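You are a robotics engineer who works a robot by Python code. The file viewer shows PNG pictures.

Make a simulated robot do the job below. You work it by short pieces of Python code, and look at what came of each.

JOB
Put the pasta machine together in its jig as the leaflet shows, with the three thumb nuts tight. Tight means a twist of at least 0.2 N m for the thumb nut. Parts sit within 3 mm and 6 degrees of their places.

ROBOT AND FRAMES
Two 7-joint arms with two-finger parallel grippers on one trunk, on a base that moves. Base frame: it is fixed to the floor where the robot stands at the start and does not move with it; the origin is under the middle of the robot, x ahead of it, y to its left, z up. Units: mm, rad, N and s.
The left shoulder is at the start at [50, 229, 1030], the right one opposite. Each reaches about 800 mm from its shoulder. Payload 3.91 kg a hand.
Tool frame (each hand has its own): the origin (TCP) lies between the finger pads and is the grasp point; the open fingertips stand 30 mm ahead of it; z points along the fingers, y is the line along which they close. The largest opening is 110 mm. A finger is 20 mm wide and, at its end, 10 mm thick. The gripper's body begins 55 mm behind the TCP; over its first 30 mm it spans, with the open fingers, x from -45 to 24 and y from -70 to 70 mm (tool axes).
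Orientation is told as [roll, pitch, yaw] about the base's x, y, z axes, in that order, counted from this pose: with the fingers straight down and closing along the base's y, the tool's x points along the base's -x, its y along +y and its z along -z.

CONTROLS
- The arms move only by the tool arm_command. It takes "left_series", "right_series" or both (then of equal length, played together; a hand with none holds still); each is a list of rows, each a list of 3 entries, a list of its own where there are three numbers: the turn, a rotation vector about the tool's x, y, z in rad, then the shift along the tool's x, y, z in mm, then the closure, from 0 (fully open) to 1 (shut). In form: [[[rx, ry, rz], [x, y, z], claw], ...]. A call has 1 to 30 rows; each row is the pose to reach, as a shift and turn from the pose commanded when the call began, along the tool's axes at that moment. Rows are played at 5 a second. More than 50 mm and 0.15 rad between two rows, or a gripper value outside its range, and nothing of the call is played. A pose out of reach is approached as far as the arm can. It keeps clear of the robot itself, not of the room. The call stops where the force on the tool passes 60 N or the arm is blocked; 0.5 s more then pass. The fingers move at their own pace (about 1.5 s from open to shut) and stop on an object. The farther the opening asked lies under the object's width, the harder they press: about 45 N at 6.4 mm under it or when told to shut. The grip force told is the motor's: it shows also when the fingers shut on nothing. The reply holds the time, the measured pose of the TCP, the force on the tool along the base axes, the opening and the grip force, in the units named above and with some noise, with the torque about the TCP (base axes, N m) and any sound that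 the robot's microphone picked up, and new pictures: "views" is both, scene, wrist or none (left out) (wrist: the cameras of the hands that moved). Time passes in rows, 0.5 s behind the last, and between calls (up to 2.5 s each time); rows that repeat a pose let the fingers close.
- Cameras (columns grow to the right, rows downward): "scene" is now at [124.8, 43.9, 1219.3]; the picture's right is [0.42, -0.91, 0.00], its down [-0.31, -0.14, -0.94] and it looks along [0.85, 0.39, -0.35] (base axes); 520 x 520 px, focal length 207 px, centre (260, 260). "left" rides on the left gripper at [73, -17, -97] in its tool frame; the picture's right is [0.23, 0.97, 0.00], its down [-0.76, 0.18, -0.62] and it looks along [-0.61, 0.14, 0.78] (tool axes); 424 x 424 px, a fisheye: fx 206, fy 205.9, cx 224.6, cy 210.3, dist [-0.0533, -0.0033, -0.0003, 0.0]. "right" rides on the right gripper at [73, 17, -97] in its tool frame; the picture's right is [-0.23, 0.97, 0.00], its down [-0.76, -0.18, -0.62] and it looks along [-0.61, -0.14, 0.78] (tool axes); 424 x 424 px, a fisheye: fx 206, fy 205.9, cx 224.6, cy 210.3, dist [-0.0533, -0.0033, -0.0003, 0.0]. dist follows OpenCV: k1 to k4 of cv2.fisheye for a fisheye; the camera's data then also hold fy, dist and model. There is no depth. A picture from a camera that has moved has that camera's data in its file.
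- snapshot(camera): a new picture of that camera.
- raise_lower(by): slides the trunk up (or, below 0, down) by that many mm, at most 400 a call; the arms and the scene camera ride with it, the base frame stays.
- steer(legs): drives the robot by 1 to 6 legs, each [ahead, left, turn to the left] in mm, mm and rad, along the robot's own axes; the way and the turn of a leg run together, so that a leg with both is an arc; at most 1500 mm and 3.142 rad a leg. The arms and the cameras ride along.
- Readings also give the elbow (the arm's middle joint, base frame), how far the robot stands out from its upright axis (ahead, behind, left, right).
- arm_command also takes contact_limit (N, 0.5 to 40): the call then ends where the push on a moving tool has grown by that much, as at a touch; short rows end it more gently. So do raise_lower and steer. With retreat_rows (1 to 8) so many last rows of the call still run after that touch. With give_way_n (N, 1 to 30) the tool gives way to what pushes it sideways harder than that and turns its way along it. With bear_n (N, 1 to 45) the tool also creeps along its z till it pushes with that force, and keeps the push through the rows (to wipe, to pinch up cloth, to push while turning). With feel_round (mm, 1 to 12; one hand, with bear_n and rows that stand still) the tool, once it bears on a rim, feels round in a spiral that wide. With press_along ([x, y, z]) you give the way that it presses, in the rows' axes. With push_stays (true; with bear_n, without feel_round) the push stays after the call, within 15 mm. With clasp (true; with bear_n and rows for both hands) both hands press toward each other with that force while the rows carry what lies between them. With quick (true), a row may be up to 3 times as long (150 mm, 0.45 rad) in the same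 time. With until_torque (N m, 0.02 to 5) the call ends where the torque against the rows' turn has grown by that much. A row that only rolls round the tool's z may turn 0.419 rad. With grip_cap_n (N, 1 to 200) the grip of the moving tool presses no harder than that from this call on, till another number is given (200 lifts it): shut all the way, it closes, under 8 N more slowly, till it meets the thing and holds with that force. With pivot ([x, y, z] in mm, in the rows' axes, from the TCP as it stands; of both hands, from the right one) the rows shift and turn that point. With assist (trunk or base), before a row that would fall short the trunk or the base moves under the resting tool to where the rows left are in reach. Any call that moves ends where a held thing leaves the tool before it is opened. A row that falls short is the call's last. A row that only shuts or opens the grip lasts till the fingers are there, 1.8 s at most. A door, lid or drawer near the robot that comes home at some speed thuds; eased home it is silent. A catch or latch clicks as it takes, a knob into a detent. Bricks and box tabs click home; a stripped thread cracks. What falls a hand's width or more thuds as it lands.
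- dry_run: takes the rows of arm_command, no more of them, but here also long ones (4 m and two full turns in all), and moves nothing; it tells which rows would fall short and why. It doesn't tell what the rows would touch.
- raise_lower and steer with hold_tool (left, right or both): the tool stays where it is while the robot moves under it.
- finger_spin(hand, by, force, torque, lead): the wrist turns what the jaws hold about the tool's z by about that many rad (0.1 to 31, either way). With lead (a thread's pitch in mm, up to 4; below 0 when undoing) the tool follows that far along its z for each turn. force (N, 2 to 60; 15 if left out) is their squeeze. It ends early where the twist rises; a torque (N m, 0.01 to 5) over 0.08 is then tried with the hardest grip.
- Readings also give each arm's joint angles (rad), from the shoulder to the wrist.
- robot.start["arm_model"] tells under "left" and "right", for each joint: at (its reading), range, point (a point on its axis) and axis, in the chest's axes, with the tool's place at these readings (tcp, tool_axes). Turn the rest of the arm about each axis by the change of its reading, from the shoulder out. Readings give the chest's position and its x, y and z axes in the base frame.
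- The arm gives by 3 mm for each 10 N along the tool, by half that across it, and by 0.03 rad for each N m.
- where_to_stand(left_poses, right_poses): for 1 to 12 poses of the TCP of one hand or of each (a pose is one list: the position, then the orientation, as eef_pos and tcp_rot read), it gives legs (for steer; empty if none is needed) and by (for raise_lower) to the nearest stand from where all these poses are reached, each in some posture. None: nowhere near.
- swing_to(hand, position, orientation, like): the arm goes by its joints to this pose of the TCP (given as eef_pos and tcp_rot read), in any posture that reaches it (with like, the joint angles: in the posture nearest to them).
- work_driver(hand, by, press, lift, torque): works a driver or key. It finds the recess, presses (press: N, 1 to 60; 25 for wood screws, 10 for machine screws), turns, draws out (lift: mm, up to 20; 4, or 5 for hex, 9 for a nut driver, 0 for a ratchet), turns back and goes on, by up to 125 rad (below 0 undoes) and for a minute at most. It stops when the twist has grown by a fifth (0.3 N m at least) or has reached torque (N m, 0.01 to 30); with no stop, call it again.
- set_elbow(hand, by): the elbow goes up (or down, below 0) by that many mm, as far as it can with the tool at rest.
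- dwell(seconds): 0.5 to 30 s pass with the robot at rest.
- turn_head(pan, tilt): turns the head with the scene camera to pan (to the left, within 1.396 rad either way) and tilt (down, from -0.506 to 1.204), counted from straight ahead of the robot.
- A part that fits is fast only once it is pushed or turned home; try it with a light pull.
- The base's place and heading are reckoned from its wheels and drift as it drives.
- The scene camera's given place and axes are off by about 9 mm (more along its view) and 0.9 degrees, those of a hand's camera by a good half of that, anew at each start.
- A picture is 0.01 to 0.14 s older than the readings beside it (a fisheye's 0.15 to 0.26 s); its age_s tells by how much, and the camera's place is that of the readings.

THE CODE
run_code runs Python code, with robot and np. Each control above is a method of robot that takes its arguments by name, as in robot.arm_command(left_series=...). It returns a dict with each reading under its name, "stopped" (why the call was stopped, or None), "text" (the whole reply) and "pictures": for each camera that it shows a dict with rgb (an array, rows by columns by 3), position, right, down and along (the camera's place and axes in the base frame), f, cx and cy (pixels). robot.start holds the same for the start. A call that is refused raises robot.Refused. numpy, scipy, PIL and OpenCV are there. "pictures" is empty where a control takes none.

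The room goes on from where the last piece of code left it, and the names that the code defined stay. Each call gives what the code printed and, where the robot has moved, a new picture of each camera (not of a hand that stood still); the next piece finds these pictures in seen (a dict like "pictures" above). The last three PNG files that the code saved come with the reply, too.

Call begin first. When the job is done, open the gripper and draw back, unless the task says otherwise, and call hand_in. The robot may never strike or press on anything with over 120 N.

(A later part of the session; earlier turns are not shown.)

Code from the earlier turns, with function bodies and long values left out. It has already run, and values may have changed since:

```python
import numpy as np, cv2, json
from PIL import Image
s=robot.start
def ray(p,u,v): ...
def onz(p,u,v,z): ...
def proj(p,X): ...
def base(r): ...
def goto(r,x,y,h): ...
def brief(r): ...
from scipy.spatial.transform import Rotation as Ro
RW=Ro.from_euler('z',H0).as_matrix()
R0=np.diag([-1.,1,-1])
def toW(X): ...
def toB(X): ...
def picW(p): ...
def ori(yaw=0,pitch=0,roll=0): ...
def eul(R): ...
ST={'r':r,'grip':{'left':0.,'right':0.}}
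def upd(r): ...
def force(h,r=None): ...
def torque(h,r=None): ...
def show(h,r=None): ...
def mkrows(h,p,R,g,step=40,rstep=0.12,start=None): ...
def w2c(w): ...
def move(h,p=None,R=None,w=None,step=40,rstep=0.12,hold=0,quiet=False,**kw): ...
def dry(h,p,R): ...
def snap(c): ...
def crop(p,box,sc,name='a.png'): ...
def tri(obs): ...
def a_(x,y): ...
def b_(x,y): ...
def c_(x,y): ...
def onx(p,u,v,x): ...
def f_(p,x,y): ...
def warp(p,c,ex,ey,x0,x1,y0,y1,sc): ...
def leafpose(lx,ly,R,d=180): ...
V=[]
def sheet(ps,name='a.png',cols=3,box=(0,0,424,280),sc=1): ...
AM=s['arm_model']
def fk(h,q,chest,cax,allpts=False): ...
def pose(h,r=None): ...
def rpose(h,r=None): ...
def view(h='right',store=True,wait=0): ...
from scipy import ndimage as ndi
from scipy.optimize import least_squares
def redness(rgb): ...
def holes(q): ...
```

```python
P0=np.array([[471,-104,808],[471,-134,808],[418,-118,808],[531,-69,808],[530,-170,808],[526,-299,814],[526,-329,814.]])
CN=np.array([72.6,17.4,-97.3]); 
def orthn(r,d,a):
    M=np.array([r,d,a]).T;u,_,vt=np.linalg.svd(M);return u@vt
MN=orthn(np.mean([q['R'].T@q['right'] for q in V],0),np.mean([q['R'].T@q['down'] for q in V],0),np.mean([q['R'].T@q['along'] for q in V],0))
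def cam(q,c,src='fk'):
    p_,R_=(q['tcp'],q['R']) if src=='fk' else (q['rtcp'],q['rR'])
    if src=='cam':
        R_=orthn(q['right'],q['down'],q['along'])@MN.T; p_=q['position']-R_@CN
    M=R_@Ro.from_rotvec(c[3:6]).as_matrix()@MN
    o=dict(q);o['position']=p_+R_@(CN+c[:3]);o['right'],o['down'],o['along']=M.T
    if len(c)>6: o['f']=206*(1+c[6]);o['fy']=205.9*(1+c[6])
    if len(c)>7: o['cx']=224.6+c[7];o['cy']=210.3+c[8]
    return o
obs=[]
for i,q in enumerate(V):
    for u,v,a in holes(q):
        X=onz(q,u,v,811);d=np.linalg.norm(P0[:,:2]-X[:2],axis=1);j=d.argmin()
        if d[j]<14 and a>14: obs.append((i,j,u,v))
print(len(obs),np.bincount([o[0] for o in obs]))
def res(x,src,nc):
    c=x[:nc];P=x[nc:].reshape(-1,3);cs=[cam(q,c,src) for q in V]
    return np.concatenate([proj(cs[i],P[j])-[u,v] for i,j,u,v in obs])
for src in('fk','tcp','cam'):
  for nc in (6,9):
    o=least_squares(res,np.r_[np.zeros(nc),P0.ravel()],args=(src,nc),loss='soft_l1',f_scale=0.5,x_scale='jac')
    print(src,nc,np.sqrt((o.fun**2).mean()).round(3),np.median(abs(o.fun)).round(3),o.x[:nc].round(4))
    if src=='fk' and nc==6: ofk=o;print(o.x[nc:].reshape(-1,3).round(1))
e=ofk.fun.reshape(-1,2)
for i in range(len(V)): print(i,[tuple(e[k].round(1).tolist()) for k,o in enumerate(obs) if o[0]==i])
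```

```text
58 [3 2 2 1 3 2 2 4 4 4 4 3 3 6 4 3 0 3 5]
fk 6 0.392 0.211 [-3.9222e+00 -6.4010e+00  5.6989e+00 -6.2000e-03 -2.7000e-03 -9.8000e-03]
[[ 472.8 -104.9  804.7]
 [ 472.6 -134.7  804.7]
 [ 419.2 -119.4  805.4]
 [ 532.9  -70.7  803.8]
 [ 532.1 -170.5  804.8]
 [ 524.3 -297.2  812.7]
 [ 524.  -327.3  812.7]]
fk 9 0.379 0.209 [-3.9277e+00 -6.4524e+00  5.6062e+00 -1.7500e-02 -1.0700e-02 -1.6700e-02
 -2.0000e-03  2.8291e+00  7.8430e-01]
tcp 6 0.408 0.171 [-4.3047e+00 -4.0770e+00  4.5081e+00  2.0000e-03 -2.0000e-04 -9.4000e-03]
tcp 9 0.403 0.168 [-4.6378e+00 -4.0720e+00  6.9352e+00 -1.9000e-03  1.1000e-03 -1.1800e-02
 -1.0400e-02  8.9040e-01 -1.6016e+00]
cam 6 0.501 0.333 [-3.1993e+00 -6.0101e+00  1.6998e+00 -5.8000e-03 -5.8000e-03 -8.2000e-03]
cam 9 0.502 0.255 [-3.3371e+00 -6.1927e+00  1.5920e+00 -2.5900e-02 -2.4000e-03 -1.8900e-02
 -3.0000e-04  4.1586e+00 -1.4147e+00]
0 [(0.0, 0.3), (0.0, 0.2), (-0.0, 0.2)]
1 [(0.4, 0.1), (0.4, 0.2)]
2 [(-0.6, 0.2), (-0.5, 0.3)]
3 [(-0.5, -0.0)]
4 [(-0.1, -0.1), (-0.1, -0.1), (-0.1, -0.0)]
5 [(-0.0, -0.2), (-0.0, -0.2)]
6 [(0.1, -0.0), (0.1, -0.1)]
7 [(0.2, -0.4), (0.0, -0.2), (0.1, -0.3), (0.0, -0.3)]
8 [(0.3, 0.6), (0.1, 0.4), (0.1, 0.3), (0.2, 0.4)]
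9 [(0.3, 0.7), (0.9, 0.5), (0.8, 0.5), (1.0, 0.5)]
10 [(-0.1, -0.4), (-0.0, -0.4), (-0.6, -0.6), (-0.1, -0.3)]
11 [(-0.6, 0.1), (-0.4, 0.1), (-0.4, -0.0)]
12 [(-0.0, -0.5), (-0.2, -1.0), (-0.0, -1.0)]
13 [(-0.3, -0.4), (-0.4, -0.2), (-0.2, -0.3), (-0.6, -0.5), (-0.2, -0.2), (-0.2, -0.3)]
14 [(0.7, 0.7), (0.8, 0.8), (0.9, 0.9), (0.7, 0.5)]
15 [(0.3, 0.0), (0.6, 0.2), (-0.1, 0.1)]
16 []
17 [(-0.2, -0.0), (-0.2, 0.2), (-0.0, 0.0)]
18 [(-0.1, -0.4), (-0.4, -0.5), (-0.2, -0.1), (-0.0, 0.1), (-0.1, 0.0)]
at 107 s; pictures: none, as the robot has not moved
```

```python
np.set_printoptions(suppress=True,linewidth=160)
for q in V:
    q['ftcp'],q['fR']=fk('right',q['joints'],q['chest'],q['caxes'])
    Rc=orthn(q['right'],q['down'],q['along'])@MN.T; pc=q['position']-Rc@CN
    print((q['rtcp']-q['ftcp']).round(1),(q['R'].T@(q['rtcp']-q['ftcp'])).round(1),(1000*Ro.from_matrix(q['rR']@q['fR'].T).as_rotvec()).round(1),'cam',(pc-q['ftcp']).round(1),(1000*Ro.from_matrix(Rc@q['fR'].T).as_rotvec()).round(1),toW(q['chest']).round(1),np.array(q['caxes'])[2],round(np.arctan2(q['caxes'][0][1],q['caxes'][0][0]),4))
```

```text
[ 2.8 -0.1 -1.6] [-2.8 -0.1  1.6] [-0.1 -0.5  0.1] cam [ 1.1 -0.5 -0.9] [-1.1  0.3  1.6] [  32.3 -159.9 1070.8] [0. 0. 1.] 2.2191
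[ 1.6  1.2 -1.7] [-2.   0.3  1.7] [1.6 0.1 0.6] cam [-0.7 -0.9  0.6] [ 1.7 -1.8  1.2] [  33.  -160.1 1069.9] [0. 0. 1.] 2.2191
[ 0.5  0.1 -1.1] [-0.4  0.2  1.1] [-0.7 -1.   1.7] cam [-0.4  0.4 -0.3] [-1.3 -0.3 -0.9] [  33.  -160.1 1069.7] [0. 0. 1.] 2.2191
[ 1.4 -0.9 -1.6] [-0.9  1.4  1.6] [ 0.7  1.8 -0.7] cam [ 0.3 -0.2  0.1] [ 1.3  2.1 -0.3] [  33.  -159.2 1071. ] [0. 0. 1.] 2.2191
[ 1.7 -1.3 -1.5] [-1.3  1.7  1.5] [-0.7 -0.5 -1.2] cam [ 1.8 -1.  -0.6] [-1.8 -0.4  0.7] [  32.7 -159.6 1070.6] [0. 0. 1.] 2.2192
[ 0.9 -0.8 -1.2] [0.1 1.2 1.2] [-1.4 -2.3  0.5] cam [-1.1  0.1  0.4] [-0.3 -2.   1.1] [  32.8 -159.7 1070.7] [0. 0. 1.] 2.2191
[-1.1  0.1 -0.8] [-1.1 -0.2  0.8] [-1.  -1.1 -0.8] cam [ 0.1 -1.3  0.5] [ 1.4 -0.7  0.6] [  32.8 -159.7 1070.9] [0. 0. 1.] 2.2192
[ 1.7  0.4 -0.4] [0.4 1.7 0.4] [ 1.6 -1.5 -1.7] cam [-1.4 -0.2 -0.6] [ 1.  -1.5  1.6] [  32.8 -159.7 1070.6] [0. 0. 1.] 2.2191
[ 1.  -0.6 -0. ] [-0.6  1.   0. ] [-0.8 -2.2 -0.3] cam [ 0.5  0.6 -0.3] [-0.6  0.6  0. ] [  32.7 -159.6 1070.9] [0. 0. 1.] 2.2191
[ 0.8 -0.5 -1.5] [-0.5  0.8  1.5] [ 0.2 -0.   0.3] cam [ 1.1 -0.9 -0.8] [-0.7  0.3 -0.6] [  32.7 -159.6 1070.9] [0. 0. 1.] 2.2192
[-0.4  0.2 -0.7] [ 0.4 -0.1  0.7] [-0.3  1.9 -1.5] cam [ 0.3 -0.6 -1. ] [-1.4 -0.  -2.3] [  33.7 -160.5 1072. ] [0. 0. 1.] 2.2191
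[ 0.7 -2.2 -1.3] [-0.7 -2.2  1.3] [ 0.1 -0.8 -1.8] cam [-0.8 -1.4 -1.3] [-0.2  0.4 -1.1] [  33.5 -159.4 1070.7] [0. 0. 1.] 2.2191
[-0.1 -1.  -1. ] [ 0.4 -1.   0.9] [0.8 1.  0.7] cam [-0.1 -0.3 -1.3] [-0.5 -1.4 -1.6] [  33.6 -159.5 1070.7] [0. 0. 1.] 2.2191
[ 0.5 -1.   0. ] [-0.4 -1.  -0.1] [ 0.7 -0.7 -3.4] cam [-0.8 -1.7 -0.6] [-0.5  0.8 -2.2] [  33.5 -159.4 1070.7] [0. 0. 1.] 2.2191
[ 0.3  1.1 -0.1] [-0.8  0.8  0.1] [ 0.1 -1.2  1.4] cam [0.6 0.6 0.6] [0.9 0.7 1. ] [  32.7 -160.3 1069.1] [0. 0. 1.] 2.2191
[ 0.8 -0.3 -1.1] [-0.8 -0.3  1.1] [ 2.   0.8 -1.8] cam [ 1.3  0.1 -0. ] [ 1.5  0.1 -0.5] [  32.8 -160.4 1069.1] [0. 0. 1.] 2.2191
[ 0.6  0.7 -0.8] [0.7 0.6 0.8] [0.2 1.  1.2] cam [ 0.8  0.5 -1.8] [ 0.  -0.6  0.5] [  32.7 -160.3 1069.3] [0. 0. 1.] 2.2191
[ 0.4  1.  -0.7] [ 0.9 -0.6  0.7] [ 1.1 -0.3 -0.1] cam [0.7 1.2 0.2] [ 0.4 -0.6  0.5] [  32.8 -160.4 1069.2] [0. 0. 1.] 2.2191
[1.1 0.  0.3] [ 1.1  0.  -0.3] [-0.3 -0.2  2.4] cam [ 0.9 -0.2  1.1] [-1.5 -1.6  0.4] [  32.7 -160.3 1069.2] [0. 0. 1.] 2.2191
at 107 s; pictures: none, as the robot has not moved
```

```python
CH=np.mean([q['chest'] for q in V],0)
def rmean(Rs,w): return Ro.from_matrix(np.array(Rs)).mean(weights=w).as_matrix()
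for q in V:
    q['ftcp'],q['fR']=fk('right',q['joints'],CH,q['caxes'])
    q['cR']=orthn(q['right'],q['down'],q['along'])@MN.T; q['ctcp']=q['position']-q['cR']@CN
dB=np.mean([q['rtcp']-q['ftcp'] for q in V],0);print(dB,np.std([q['rtcp']-q['ftcp'] for q in V],0),np.mean([q['ctcp']-q['ftcp'] for q in V],0),np.std([q['ctcp']-q['ftcp'] for q in V],0),np.std([q['ctcp']-q['rtcp'] for q in V],0))
for w in ([1,0,0],[.6,.2,.2],[.5,.3,.2],[.34,.33,.33],[.5,.5,0],[0,.5,.5]):
    for q in V:
        q['tcp']=w[0]*(q['ftcp']+dB)+w[1]*q['rtcp']+w[2]*(q['ctcp']+dB); q['R']=rmean([q['fR'],q['rR'],q['cR']],np.array(w)+1e-9)
    o=least_squares(res,np.r_[np.zeros(6),P0.ravel()],args=('fk',6),loss='soft_l1',f_scale=0.5,x_scale='jac')
    print(w,np.sqrt((o.fun**2).mean()).round(3),np.median(abs(o.fun)).round(3),o.x[:6].round(4),o.x[6:9].round(1),o.x[21:24].round(1))
```

```text
[ 0.80285817 -0.20889311 -0.8941337 ] [0.73207434 0.64363155 0.87644634] [ 0.21643365 -0.30208694 -0.30755245] [0.76693678 0.65065864 0.87919329] [1.12587996 0.8317627  0.83466087]
[1, 0, 0] 0.264 0.16 [-5.5947 -5.5032  5.7137 -0.0035  0.003  -0.007 ] [ 473.7 -105.   804.3] [ 525.1 -297.5  811.3]
[0.6, 0.2, 0.2] 0.224 0.149 [-4.8696 -5.3316  4.6415 -0.0029  0.0006 -0.0076] [ 473.7 -105.1  804.3] [ 525.1 -297.6  813.1]
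[0.5, 0.3, 0.2] 0.225 0.149 [-4.7199 -5.1979  4.5414 -0.0024  0.0002 -0.008 ] [ 473.7 -105.1  804.1] [ 525.1 -297.6  813.4]
[0.34, 0.33, 0.33] 0.251 0.161 [-4.372  -5.2241  3.9262 -0.0026 -0.001  -0.0081] [ 473.8 -105.2  804.3] [ 525.  -297.7  814.3]
[0.5, 0.5, 0] 0.249 0.154 [-4.8443 -4.8175  5.223  -0.0007  0.001  -0.0085] [ 473.7 -105.   803.5] [ 525.1 -297.6  812.8]
[0, 0.5, 0.5] 0.332 0.175 [-3.7547 -5.0868  3.0599 -0.0022 -0.0031 -0.0087] [ 473.9 -105.4  804.3] [ 525.  -297.8  815.7]
at 107 s; pictures: none, as the robot has not moved
```

```python
WF=[.6,.2,.2]
for q in V:
    q['tcp']=WF[0]*(q['ftcp']+dB)+WF[1]*q['rtcp']+WF[2]*(q['ctcp']+dB); q['R']=rmean([q['fR'],q['rR'],q['cR']],WF)
o=least_squares(res,np.r_[np.zeros(6),P0.ravel()],args=('fk',6),loss='soft_l1',f_scale=0.5,x_scale='jac')
CC=o.x[:6].copy();PH=o.x[6:].reshape(-1,3);print(PH.round(1))
VR=V; V=[cam(q,CC) for q in VR]
CHS={'xy':CH[:2].copy(),'z':CH[2],'travel':ST['r']['trunk travel left (down, up)'][0]}
print(ST['r']['trunk travel left (down, up)'])
def chest(r):
    c=np.array(r['chest position']); z=CHS['z']
    if abs(c[2]-z)>3.5 or np.linalg.norm(c[:2]-CHS['xy'])>3.5: print('!! chest moved',c,CHS); return c
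    return np.r_[CHS['xy'],z]
def fpose(h,r=None):
    r=r or ST['r']; p_,R_=fk(h,r[h+'_joint angles'],chest(r),r['chest axes'])
    return p_+(dB if h=='right' else 0),R_
def pose(h,r=None):
    a,A=fpose(h,r);b,B=rpose(h,r); return .8*a+.2*b,rmean([A,B],[.8,.2])
def view(h='right',store=True,wait=0.5):
    if wait: upd(robot.dwell(seconds=wait))
    q=picW(robot.snapshot(camera=h)['pictures'][h]); q['w']=ST['r'][h+'_grip_width'];q['joints']=ST['r'][h+'_joint angles']
    q['ftcp'],q['fR']=fpose(h);q['rtcp'],q['rR']=rpose(h)
    q['cR']=orthn(q['right'],q['down'],q['along'])@MN.T; q['ctcp']=q['position']-q['cR']@CN
    q['tcp']=WF[0]*q['ftcp']+WF[1]*q['rtcp']+WF[2]*(q['ctcp']+dB); q['R']=rmean([q['fR'],q['rR'],q['cR']],WF)
    o=cam(q,CC)
    if store: VR.append(q);V.append(o)
    return o
def circ(c,r,n=48,R=np.eye(3)):
    t=np.linspace(0,2*np.pi,n+1); return np.asarray(c,float)+(np.stack([r*np.cos(t),r*np.sin(t),0*t],-1))@R.T
def look(q,X,half=30,size=420,curves=(),up=None,gain=1.0,pts=()):
    X=np.asarray(X,float);d=X-q['position'];D=np.linalg.norm(d);a=d/D
    if up is None: up=np.array([0,0,1.]) if abs(a[2])<0.97 else np.array([1.,0,0])
    rt=np.cross(a,up);rt/=np.linalg.norm(rt);dn=np.cross(a,rt);sc=size/(2*half)
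    im=warp(q,X,rt,dn,-half,half,-half,half,sc)[:size,:size]
    im=np.ascontiguousarray(np.clip(255*(im/255.)**(1/gain),0,255).astype(np.uint8))
    def pr(Y):
        Y=np.asarray(Y,float)-q['position'];k=D/(Y@a);return np.stack([(Y@rt*k+half)*sc,(Y@dn*k+half)*sc],-1)
    cols=[(0,255,0),(0,255,255),(255,0,255),(255,255,0)]
    for i,c in enumerate(curves): cv2.polylines(im,[(pr(c)*16).astype(np.int32)],False,cols[i%4],1,cv2.LINE_AA,4)
    for Y in pts: cv2.drawMarker(im,tuple(int(round(t)) for t in pr(Y)),(0,255,0),cv2.MARKER_CROSS,9,1)
    def back(x,y):
        uv=proj(q,X+rt*(x/sc-half)+dn*(y/sc-half));return (q,uv[0],uv[1])
    LK.append(back)
    return im
LK=[]
def top(q,c,half=30,size=420,curves=(),grid=10,gain=1.0):
    c=np.asarray(c,float);sc=size/(2*half);ex=np.array([0,-1.,0]);ey=np.array([-1.,0,0])
    im=warp(q,c,ex,ey,-half,half,-half,half,sc)[:size,:size]
    im=np.ascontiguousarray(np.clip(255*(im/255.)**(1/gain),0,255).astype(np.uint8))
    def pr(Y):
        Y=np.asarray(Y,float);k=(c[2]-q['position'][2])/(Y[...,2:]-q['position'][2]);Y=q['position']+(Y-q['position'])*k-c
        return np.stack([(Y@ex+half)*sc,(Y@ey+half)*sc],-1)
    cols=[(0,255,0),(0,255,255),(255,0,255),(255,255,0)]
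    for i,cu in enumerate(curves): cv2.polylines(im,[(pr(cu)*16).astype(np.int32)],False,cols[i%4],1,cv2.LINE_AA,4)
    if grid:
        for t in np.arange(-(half//grid)*grid,half+.1,grid):
            k=int(round((t+half)*sc));cv2.line(im,(k,0),(k,6),(0,255,0));cv2.line(im,(0,k),(6,k),(0,255,0))
    def back(x,y):
        uv=proj(q,c+ex*(x/sc-half)+ey*(y/sc-half));return (q,uv[0],uv[1])
    LK.append(back)
    return im
def tile(ims,name='a.png',cols=3):
    h,w=ims[0].shape[:2];S=np.zeros((h*((len(ims)+cols-1)//cols),w*min(cols,len(ims)),3),np.uint8)
    for i,im in enumerate(ims):S[h*(i//cols):h*(i//cols)+im.shape[0],w*(i%cols):w*(i%cols)+im.shape[1]]=im
    Image.fromarray(S).save(name)
def fingers(q,w=None):
    w=q['w'] if w is None else w;out=[]
    for sg in(1,-1):
        L=np.array([[10,sg*w/2,-20],[10,sg*w/2,30],[-10,sg*w/2,30],[-10,sg*w/2,-20],[-10,sg*w/2,30],[10,sg*w/2,30],[10,sg*(w/2+10),30],[10,sg*(w/2+10),10]])
        out.append(q['tcp']+L@q['R'].T)
    return out
move('right',[450,-100,980],ori(-1.57),quiet=True)
ims=[]
for w in (60,30,0):
    move('right',w=w,hold=5,quiet=True);q=view(store=False);print(q['w'])
    ims.append(look(q,q['tcp']+q['R']@[0,0,15],50,600,fingers(q),up=-q['R'][:,2],gain=1.5))
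tile(ims,cols=2)
S=snap('scene');crop(S,(60,140,260,340),5,'b.png')
```

```text
[[ 473.7 -105.1  804.3]
 [ 473.4 -135.   804.3]
 [ 420.  -119.5  804.9]
 [ 533.8  -70.9  804.4]
 [ 533.2 -171.4  803.8]
 [ 525.1 -297.6  813.1]
 [ 524.9 -327.7  813.2]]
[-290.0, 213.0]
60.4
30.3
0.0
at 117 s; pictures: scene, right, a.png, b.png
```

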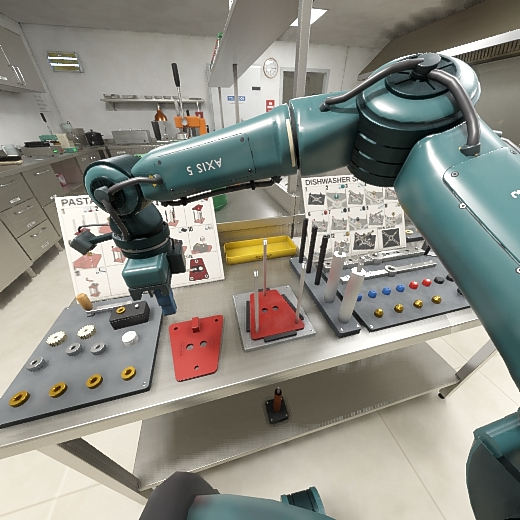

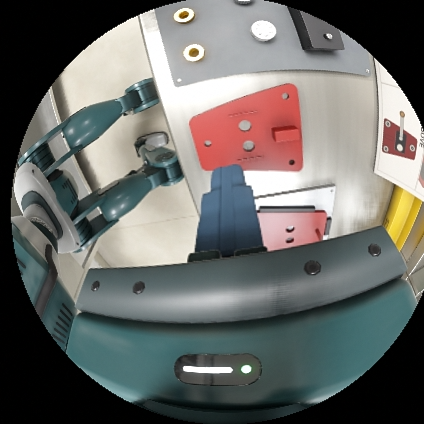

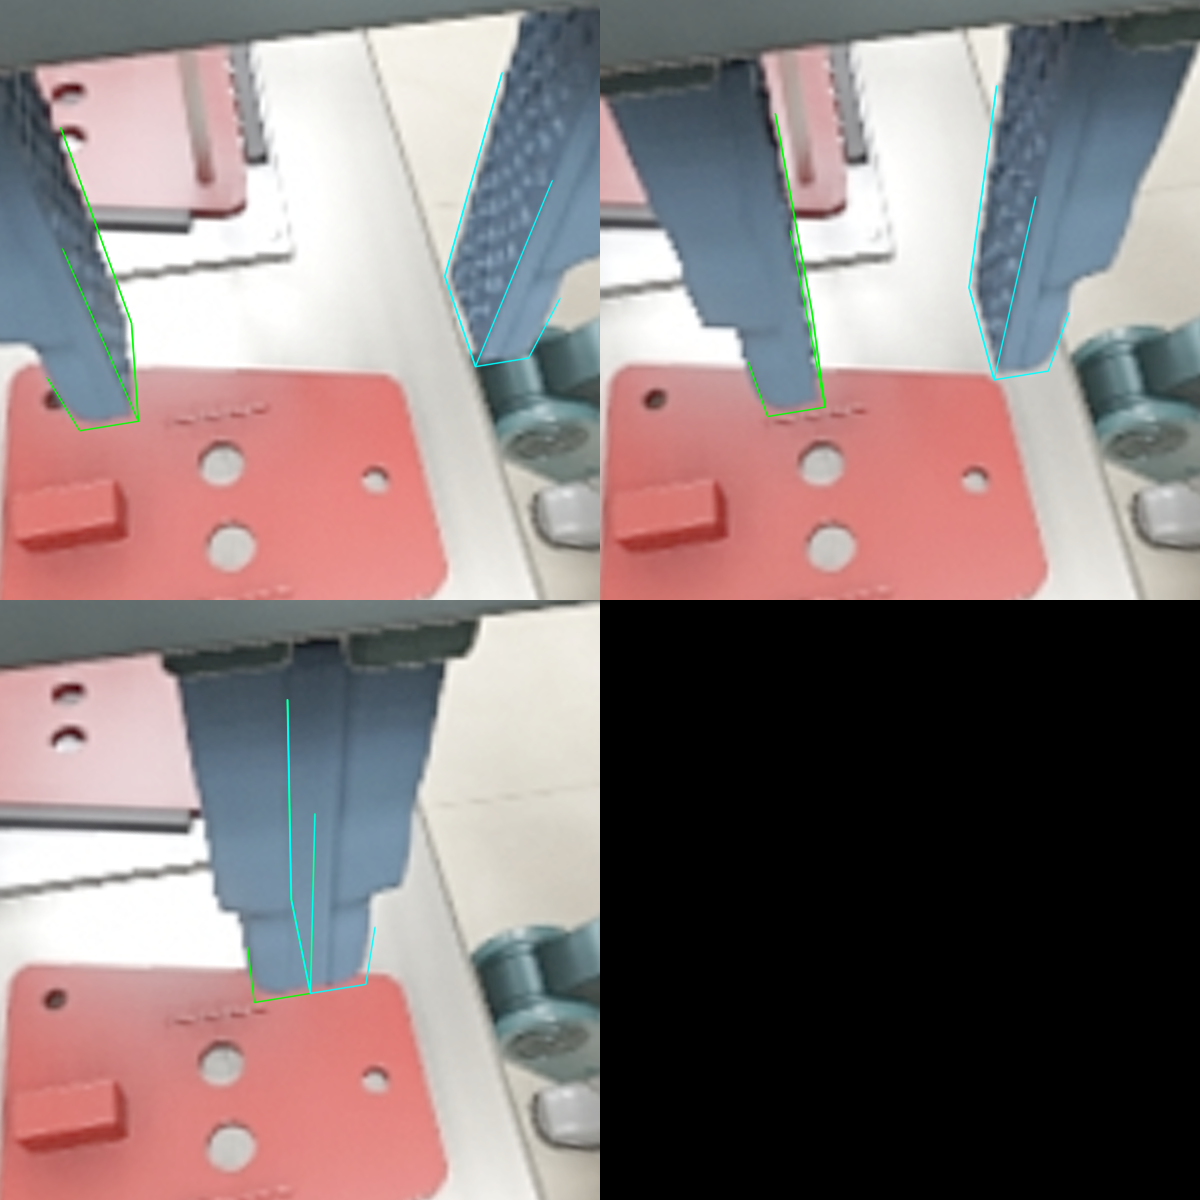

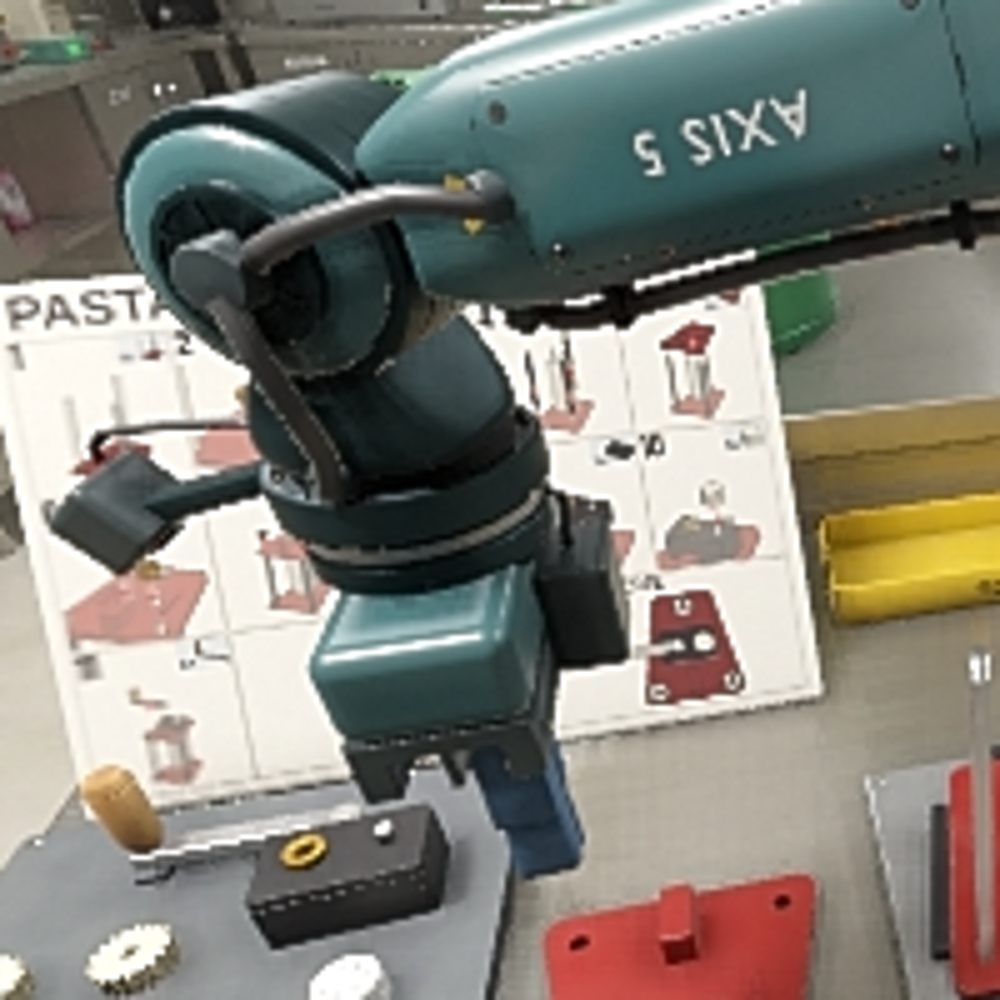

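```python
upd(robot.turn_head(pan=0,tilt=0.2))
HV=[]
for yw in (-1.571,0,-3.14):
    move('right',[400,-160,1160],ori(yw),w=32,rstep=0.145,quiet=True);upd(robot.dwell(seconds=0.5))
    S=snap('scene');S['tcp'],S['R']=pose('right');HV.append(S)
ims=[]
for S in HV:
    c=S['tcp']+[0,0,80]
    im=np.ascontiguousarray(warp(S,c,np.array([0,-1.,0]),np.array([0,0,-1.]),-120,120,-130,130,2.6))
    im=np.ascontiguousarray((255*(im/255.)**0.7).astype(np.uint8))
    for t in range(-120,121,20):
        k=int((t+120)*2.6);cv2.line(im,(k,0),(k,im.shape[0]),(255,255,0) if t else (255,0,0),1)
        k=int((t+130)*2.6);cv2.line(im,(0,k),(12,k),(255,255,0) if t!=80 else (255,0,0),1)
    ims.append(im);print(S['position'],S['tcp'])
tile(ims,cols=2)
```

```text
[ 168.34721095 -161.02107491 1274.8       ] [ 399.41579571 -158.97465854 1161.58893828]
[ 168.34721095 -161.02107491 1276.3       ] [ 400.5820732  -159.57641691 1156.48930027]
[ 168.34721095 -161.02107491 1275.2       ] [ 399.95511917 -160.61198585 1161.34933853]
at 129 s; pictures: scene, right, a.png
```

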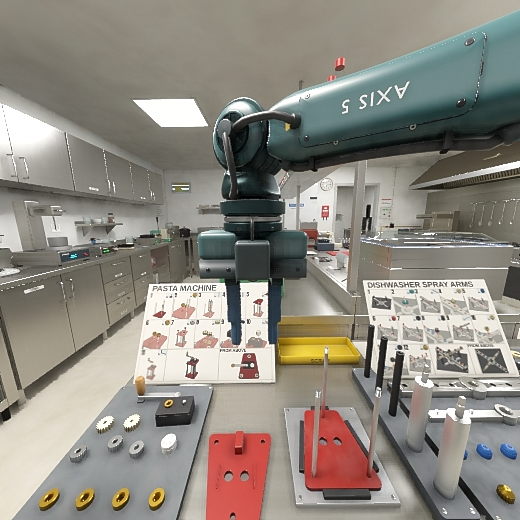

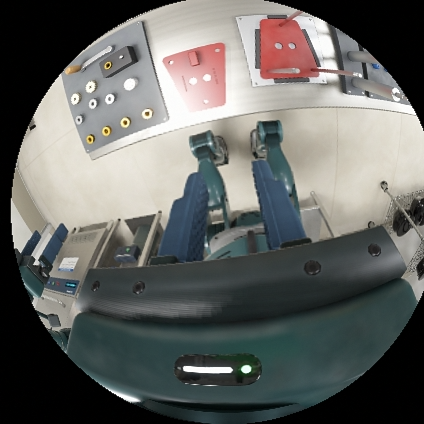

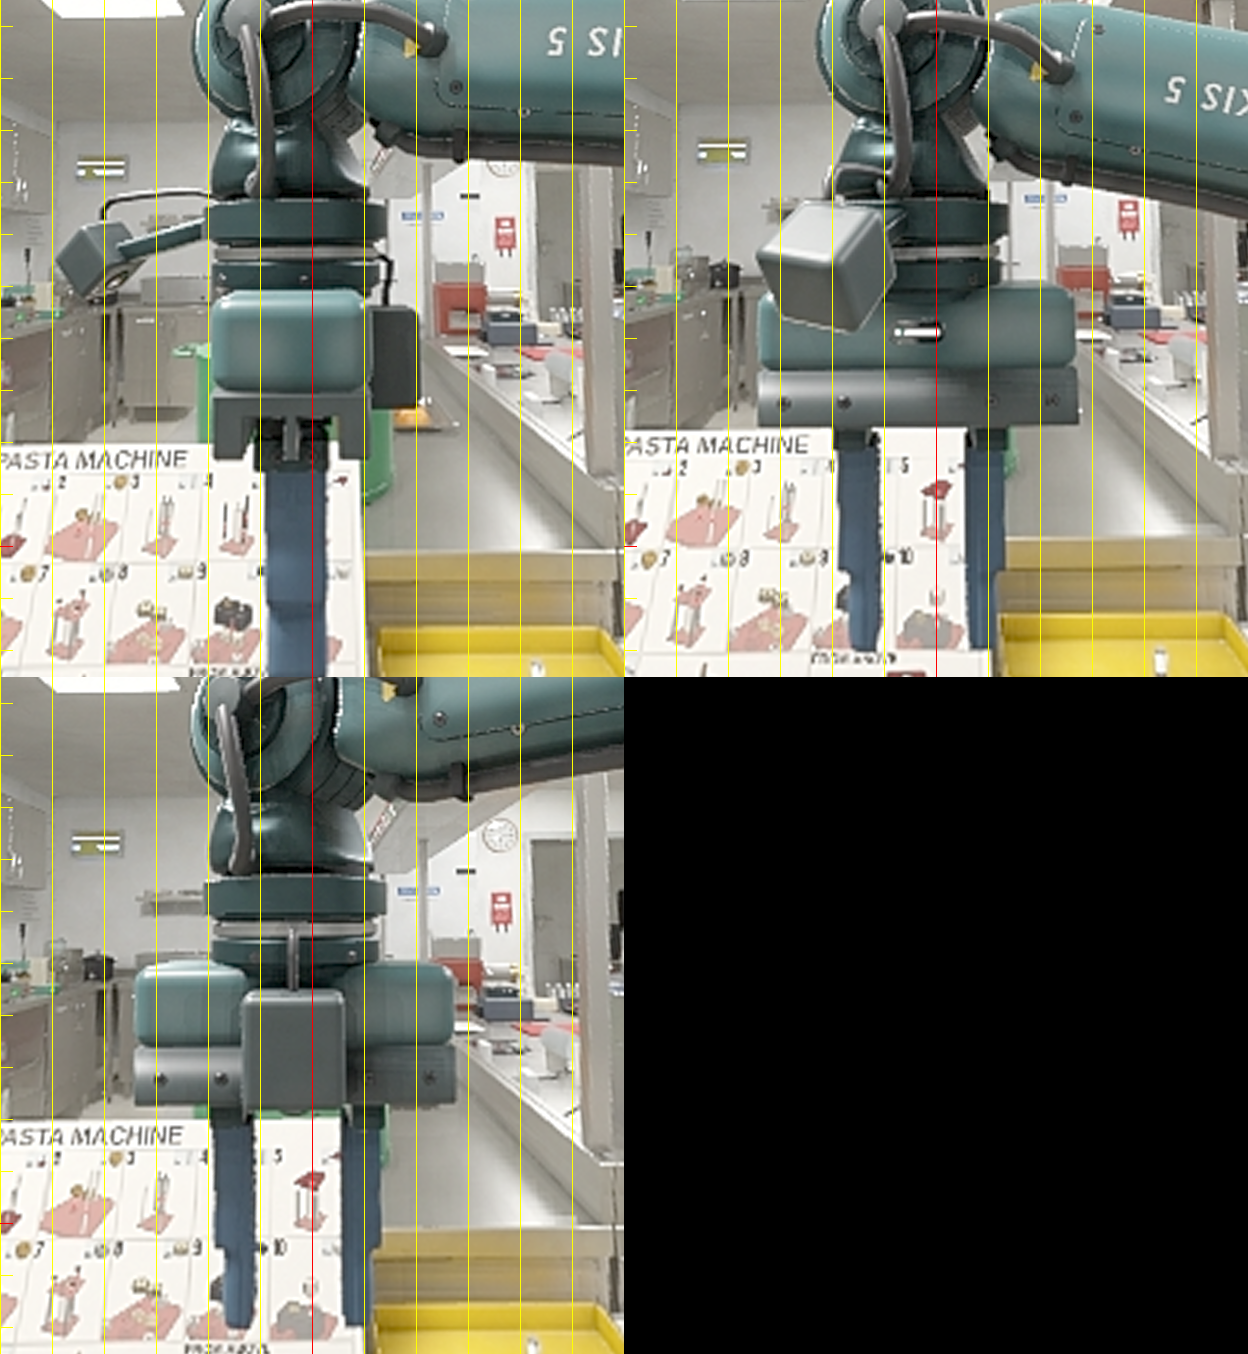

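```python
move('right',[450,-312,1100],ori(-1.0),w=110,rstep=0.145,quiet=True)
A0=[]
for p_,R_ in [([540,-312,1050],ori(0,-0.1)),([540,-420,1050],ori(-1.57,0,-0.0)),([490,-470,1050],ori(0,-0.2)),([600,-470,1050],ori(0,-0.2)),([600,-420,1050],ori(-1.2))]:
    r=move('right',p_,R_,step=40,rstep=0.145,quiet=True);q=view();A0.append(q)
    print((q['tcp']-p_).round(1),r['stopped'],r['text'].count('out of reach'))
sheet(A0,cols=2,sc=1.5)
```

```text
[-0.2  1.  -0.1] None 0
[ 0.8 -1.6  0.5] None 0
[ 0.4  0.9 -0.9] None 0
[-0.5 -1.2 -0.8] None 0
[ 0.5 -0.1  1.9] None 0
at 146 s; pictures: scene, right, a.png
```

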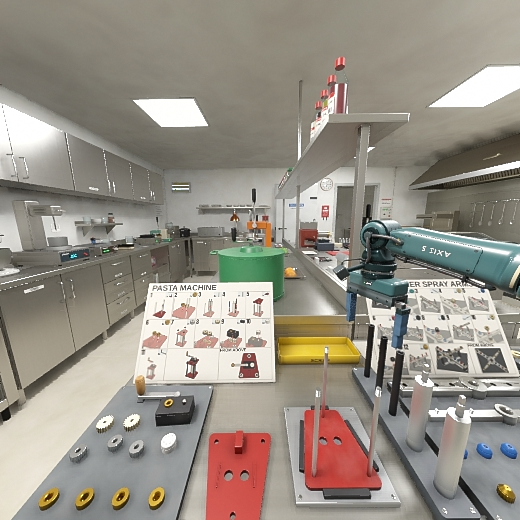

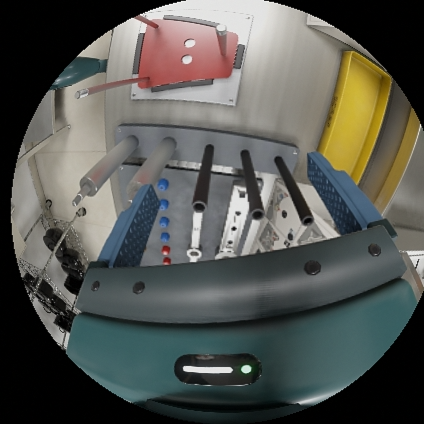

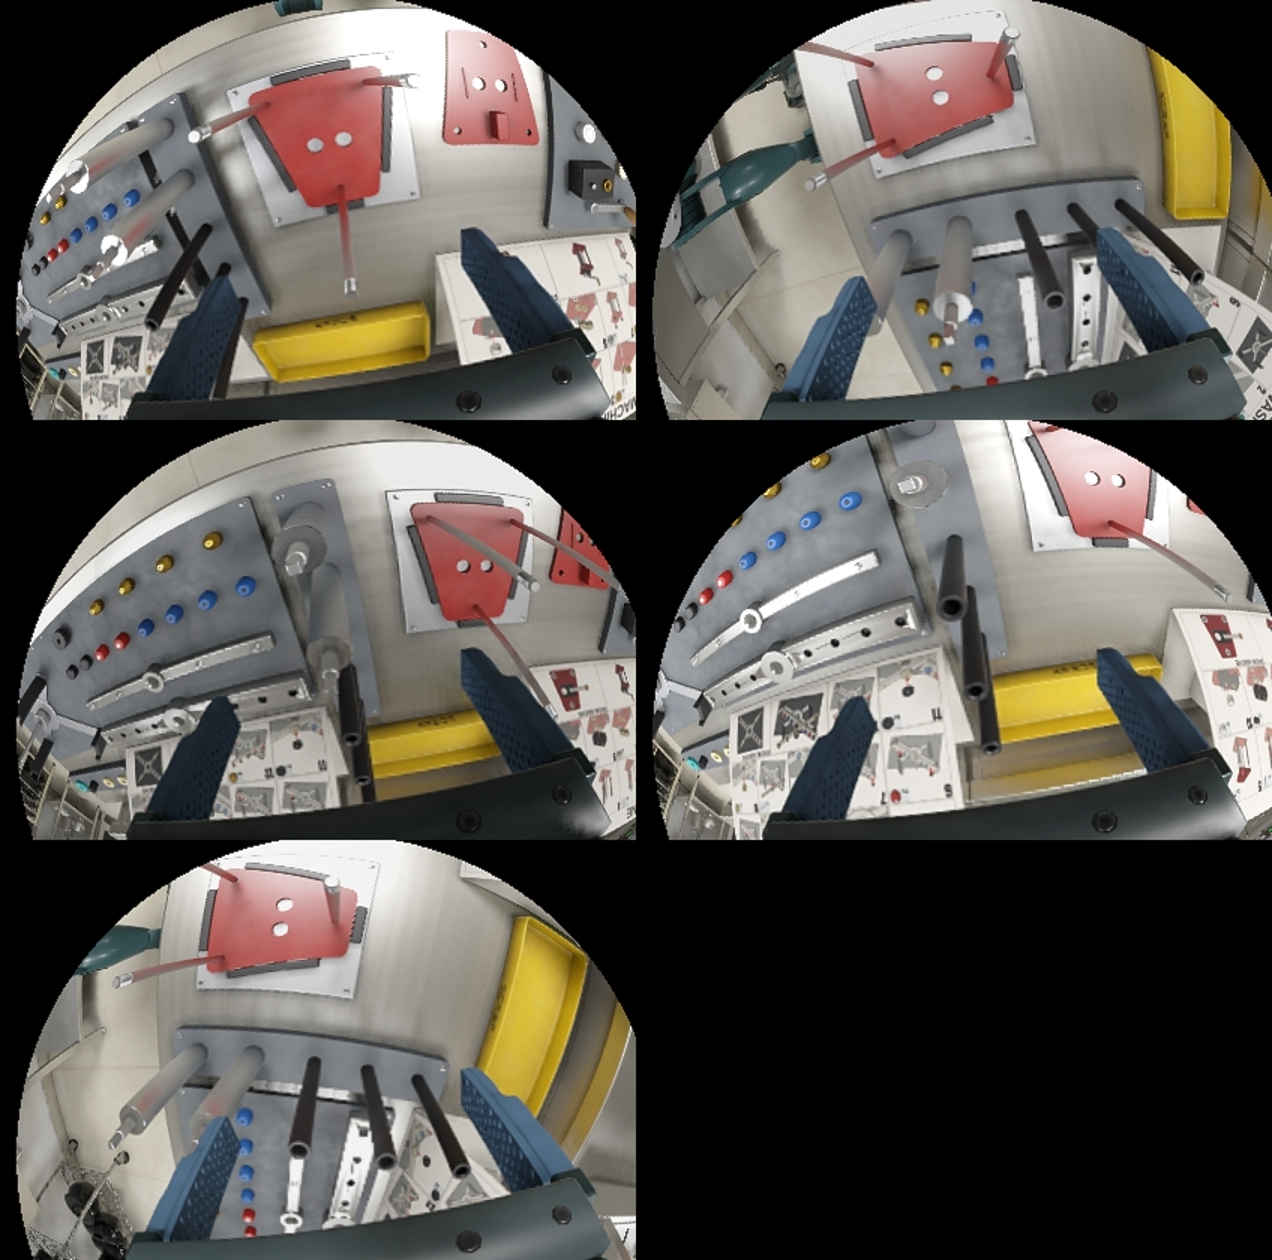

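```python
def sh(i,x,y): return (A0[i],(x-636*(i%2)+.5)/1.5-.5,(y-420*(i//2)+.5)/1.5-.5)
T0={}
for n,o in dict(F=[sh(0,350,291),sh(1,1011,35),sh(4,333,884),sh(3,1224,595)],NR=[sh(0,195,135),sh(1,811,186),sh(2,532,584),sh(4,117,983)],
  t1=[sh(0,151,324),sh(1,1053,299),sh(2,351,739),sh(3,953,605),sh(4,299,1150)],t2=[sh(3,976,691),sh(4,385,1162),sh(2,362,779)],t3=[sh(1,1198,277),sh(3,991,748),sh(4,460,1171)],
  rB=[sh(0,85,275),sh(1,950,340),sh(3,906,486)],rA=[sh(2,295,568),sh(4,115,1143)],rBs=[sh(0,113,250),sh(1,954,307),sh(3,919,484),sh(2,329,657)],rAs=[sh(0,73,178),sh(2,300,549),sh(4,132,1118)]).items():
    X,e=tri(o);T0[n]=X;print(n,X.round(1),e)
LK=[]
tile([look(A0[0],T0['F'],20),look(A0[1],T0['NR'],20),look(A0[4],T0['NR'],20),look(A0[0],T0['rB']-[0,0,12],28),look(A0[1],T0['rB']-[0,0,12],28),look(A0[3],T0['rB']-[0,0,12],28),look(A0[2],T0['rA']-[0,0,12],28),look(A0[4],T0['rA']-[0,0,12],28),look(A0[3],T0['t1'],20,gain=1.6)])
```

```text
F [ 579.6 -313.9  994.8] [0.8, 0.7, 0.5, 1.2]
NR [ 464.6 -363.2  998.3] [1.8, 1.0, 0.4, 0.8]
t1 [ 580.1 -477.8  981.9] [0.4, 0.9, 0.6, 0.8, 1.0]
t2 [ 639.5 -478.9  982.7] [1.2, 0.7, 0.8]
t3 [ 699.2 -479.   983.3] [1.0, 0.3, 0.9]
rB [ 509.6 -478.9 1004.1] [3.1, 1.6, 3.8]
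rA [ 442.6 -477.3 1001. ] [0.5, 0.3]
rBs [ 511.8 -477.6  970.8] [1.1, 0.2, 1.0, 1.4]
rAs [ 441.1 -476.3  972.4] [1.5, 0.1, 1.6]
at 146 s; pictures: a.png
```

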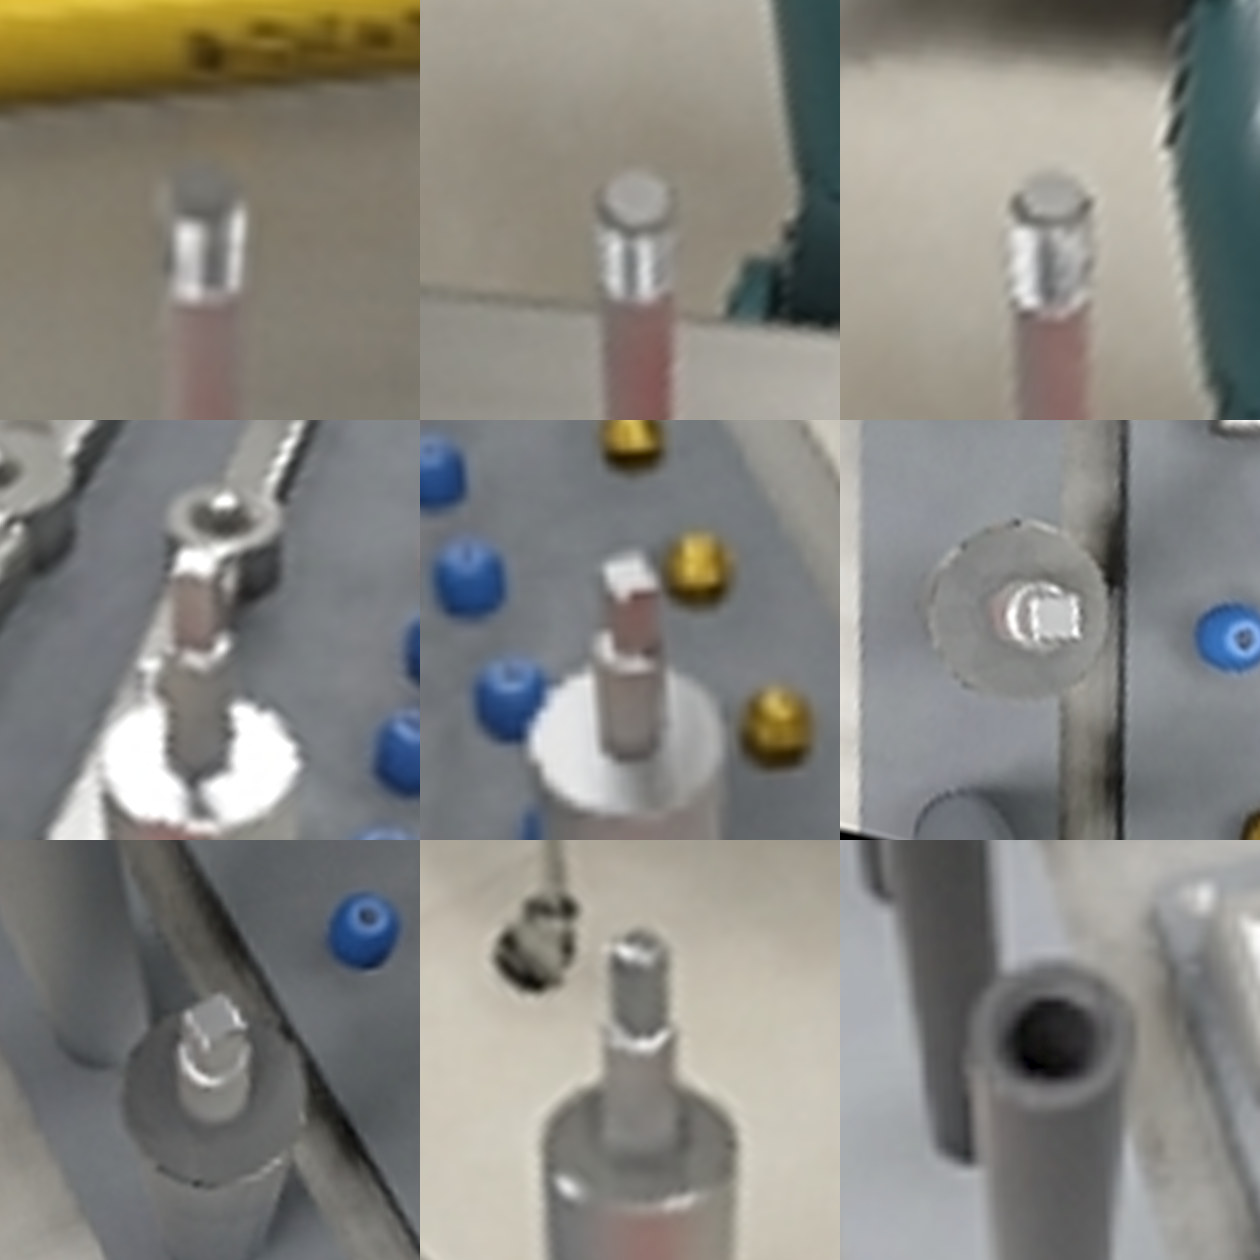

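```python
move('right',[520,-250,1070],ori(-0.6),quiet=True)
move('right',[480,-80,1050],ori(0),quiet=True)
A1=[]
for p_,R_ in [([470,20,880],ori(0)),([445,30,875],ori(0,-0.2)),([430,-20,880],ori(-1.57)),([540,20,900],ori(-1.57,0,0.3)),([560,60,900],ori(0.6,0,0.3))]:
    d=dry('right',p_,R_)['text']
    if not d.startswith('every'): print(p_,d[:200]);continue
    r=move('right',p_,R_,step=35,rstep=0.145,quiet=True);q=view();A1.append(q)
    print((q['tcp']-p_).round(1),r['stopped'],r['text'].count('out of reach'),toW(r['right_elbow']).round())
sheet(A1,cols=2,sc=1.5)
```

```text
[ 2.7 -0.6  0. ] None 0 [ 360. -259. 1104.]
[-0.1 -0.7 -3.6] None 0 [ 358. -261. 1128.]
[-1.2  0.3  3.1] None 0 [ 367. -304. 1152.]
[ 0.   1.1 -1.5] None 0 [ 357. -250. 1118.]
[560, 60, 900] right hand would fall short: row 5, 6 (row 5: joint 2 at its end (1 is at the shoulder); short by 10.0 mm and 0.384 rad; no clear posture reaches the last pose from here; it does with the base 71.0 mm
at 158 s; pictures: scene, right, a.png
```

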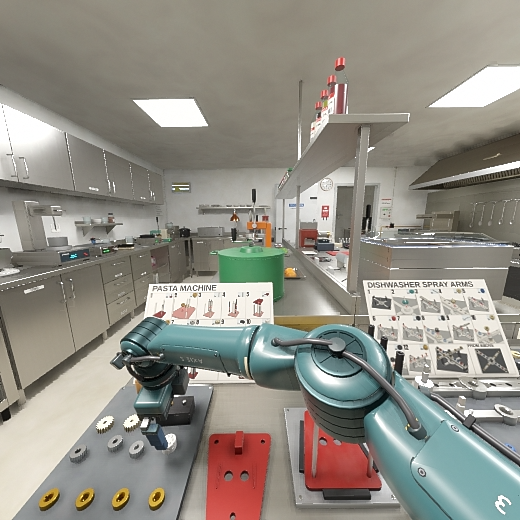

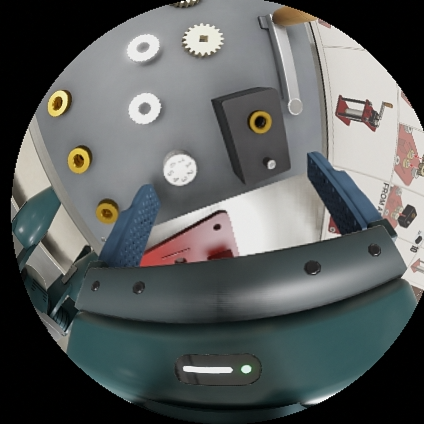

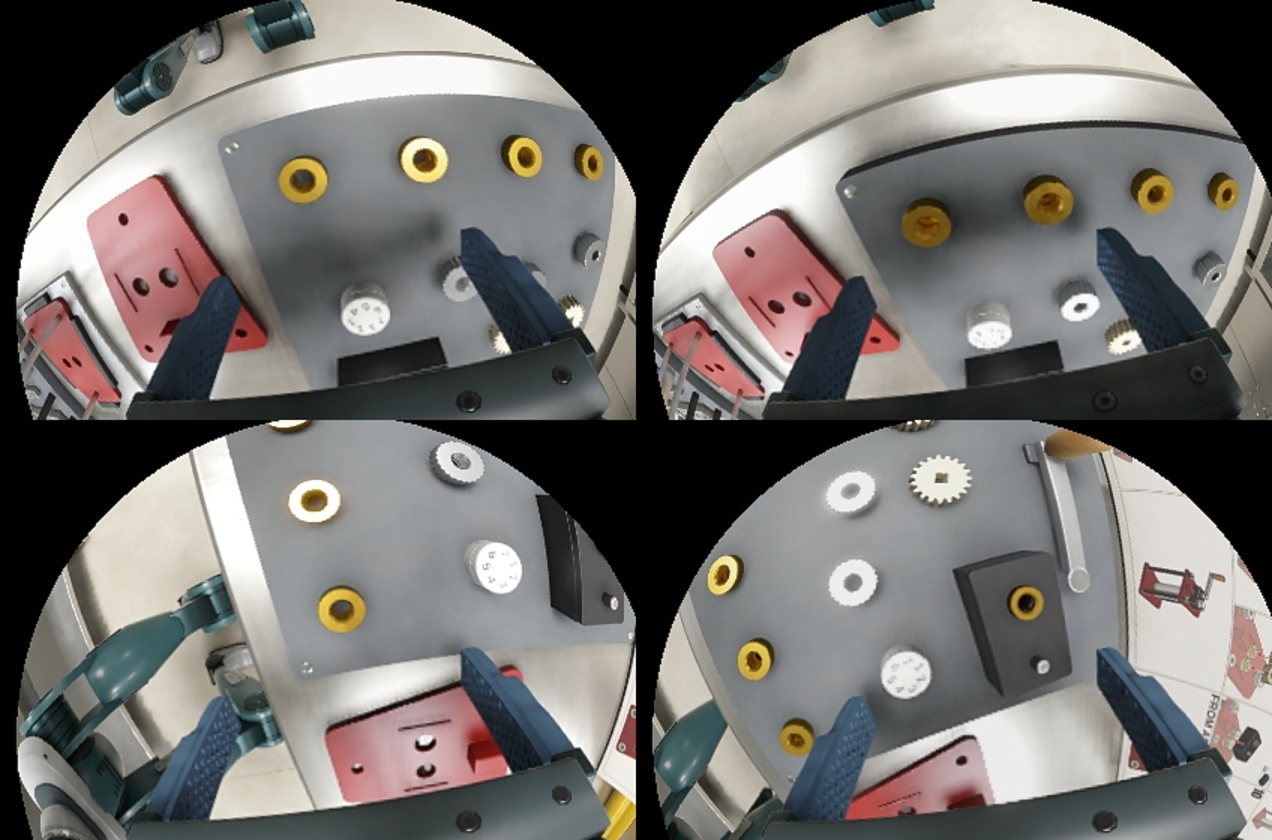

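```python
def sh1(i,x,y): return (A1[i],(x-636*(i%2)+.5)/1.5-.5,(y-420*(i//2)+.5)/1.5-.5)
for n,o in dict(b1=[sh1(0,303,180),sh1(1,926,224),sh1(2,342,610),sh1(3,796,740)],b2=[sh1(0,424,160),sh1(1,1049,202),sh1(2,314,500),sh1(3,754,660)],b3=[sh1(0,525,156),sh1(1,1154,192),sh1(3,723,574)],
   scr=[sh1(0,232,148),sh1(1,850,191),sh1(2,307,668)],knob=[sh1(0,365,314),sh1(1,990,331),sh1(2,499,567),sh1(3,907,677)]).items():
    X,e=tri(o);T0[n]=X;print(n,X.round(1),e)
LK=[]
ims=[]
for n in('b1','b2'):
    for q in A1: ims.append(look(q,T0[n],20,320,[circ(T0[n],11)]))
for q in [V[18],V[17],V[14],V[11]]: ims.append(look(q,T0['b2'],20,320,[circ(T0['b2'],11)]))
tile(ims,cols=4)
```

```text
b1 [434.7   7.5 822.7] [1.1, 0.9, 0.7, 0.4]
b2 [435.4  67.7 823.2] [1.3, 0.6, 0.7, 0.4]
b3 [435.9 127.9 822.8] [1.8, 1.2, 0.6]
scr [407.5 -24.  815.8] [0.6, 0.4, 0.6]
knob [518.5  22.4 829.6] [1.0, 1.9, 1.0, 2.1]
at 158 s; pictures: a.png
```

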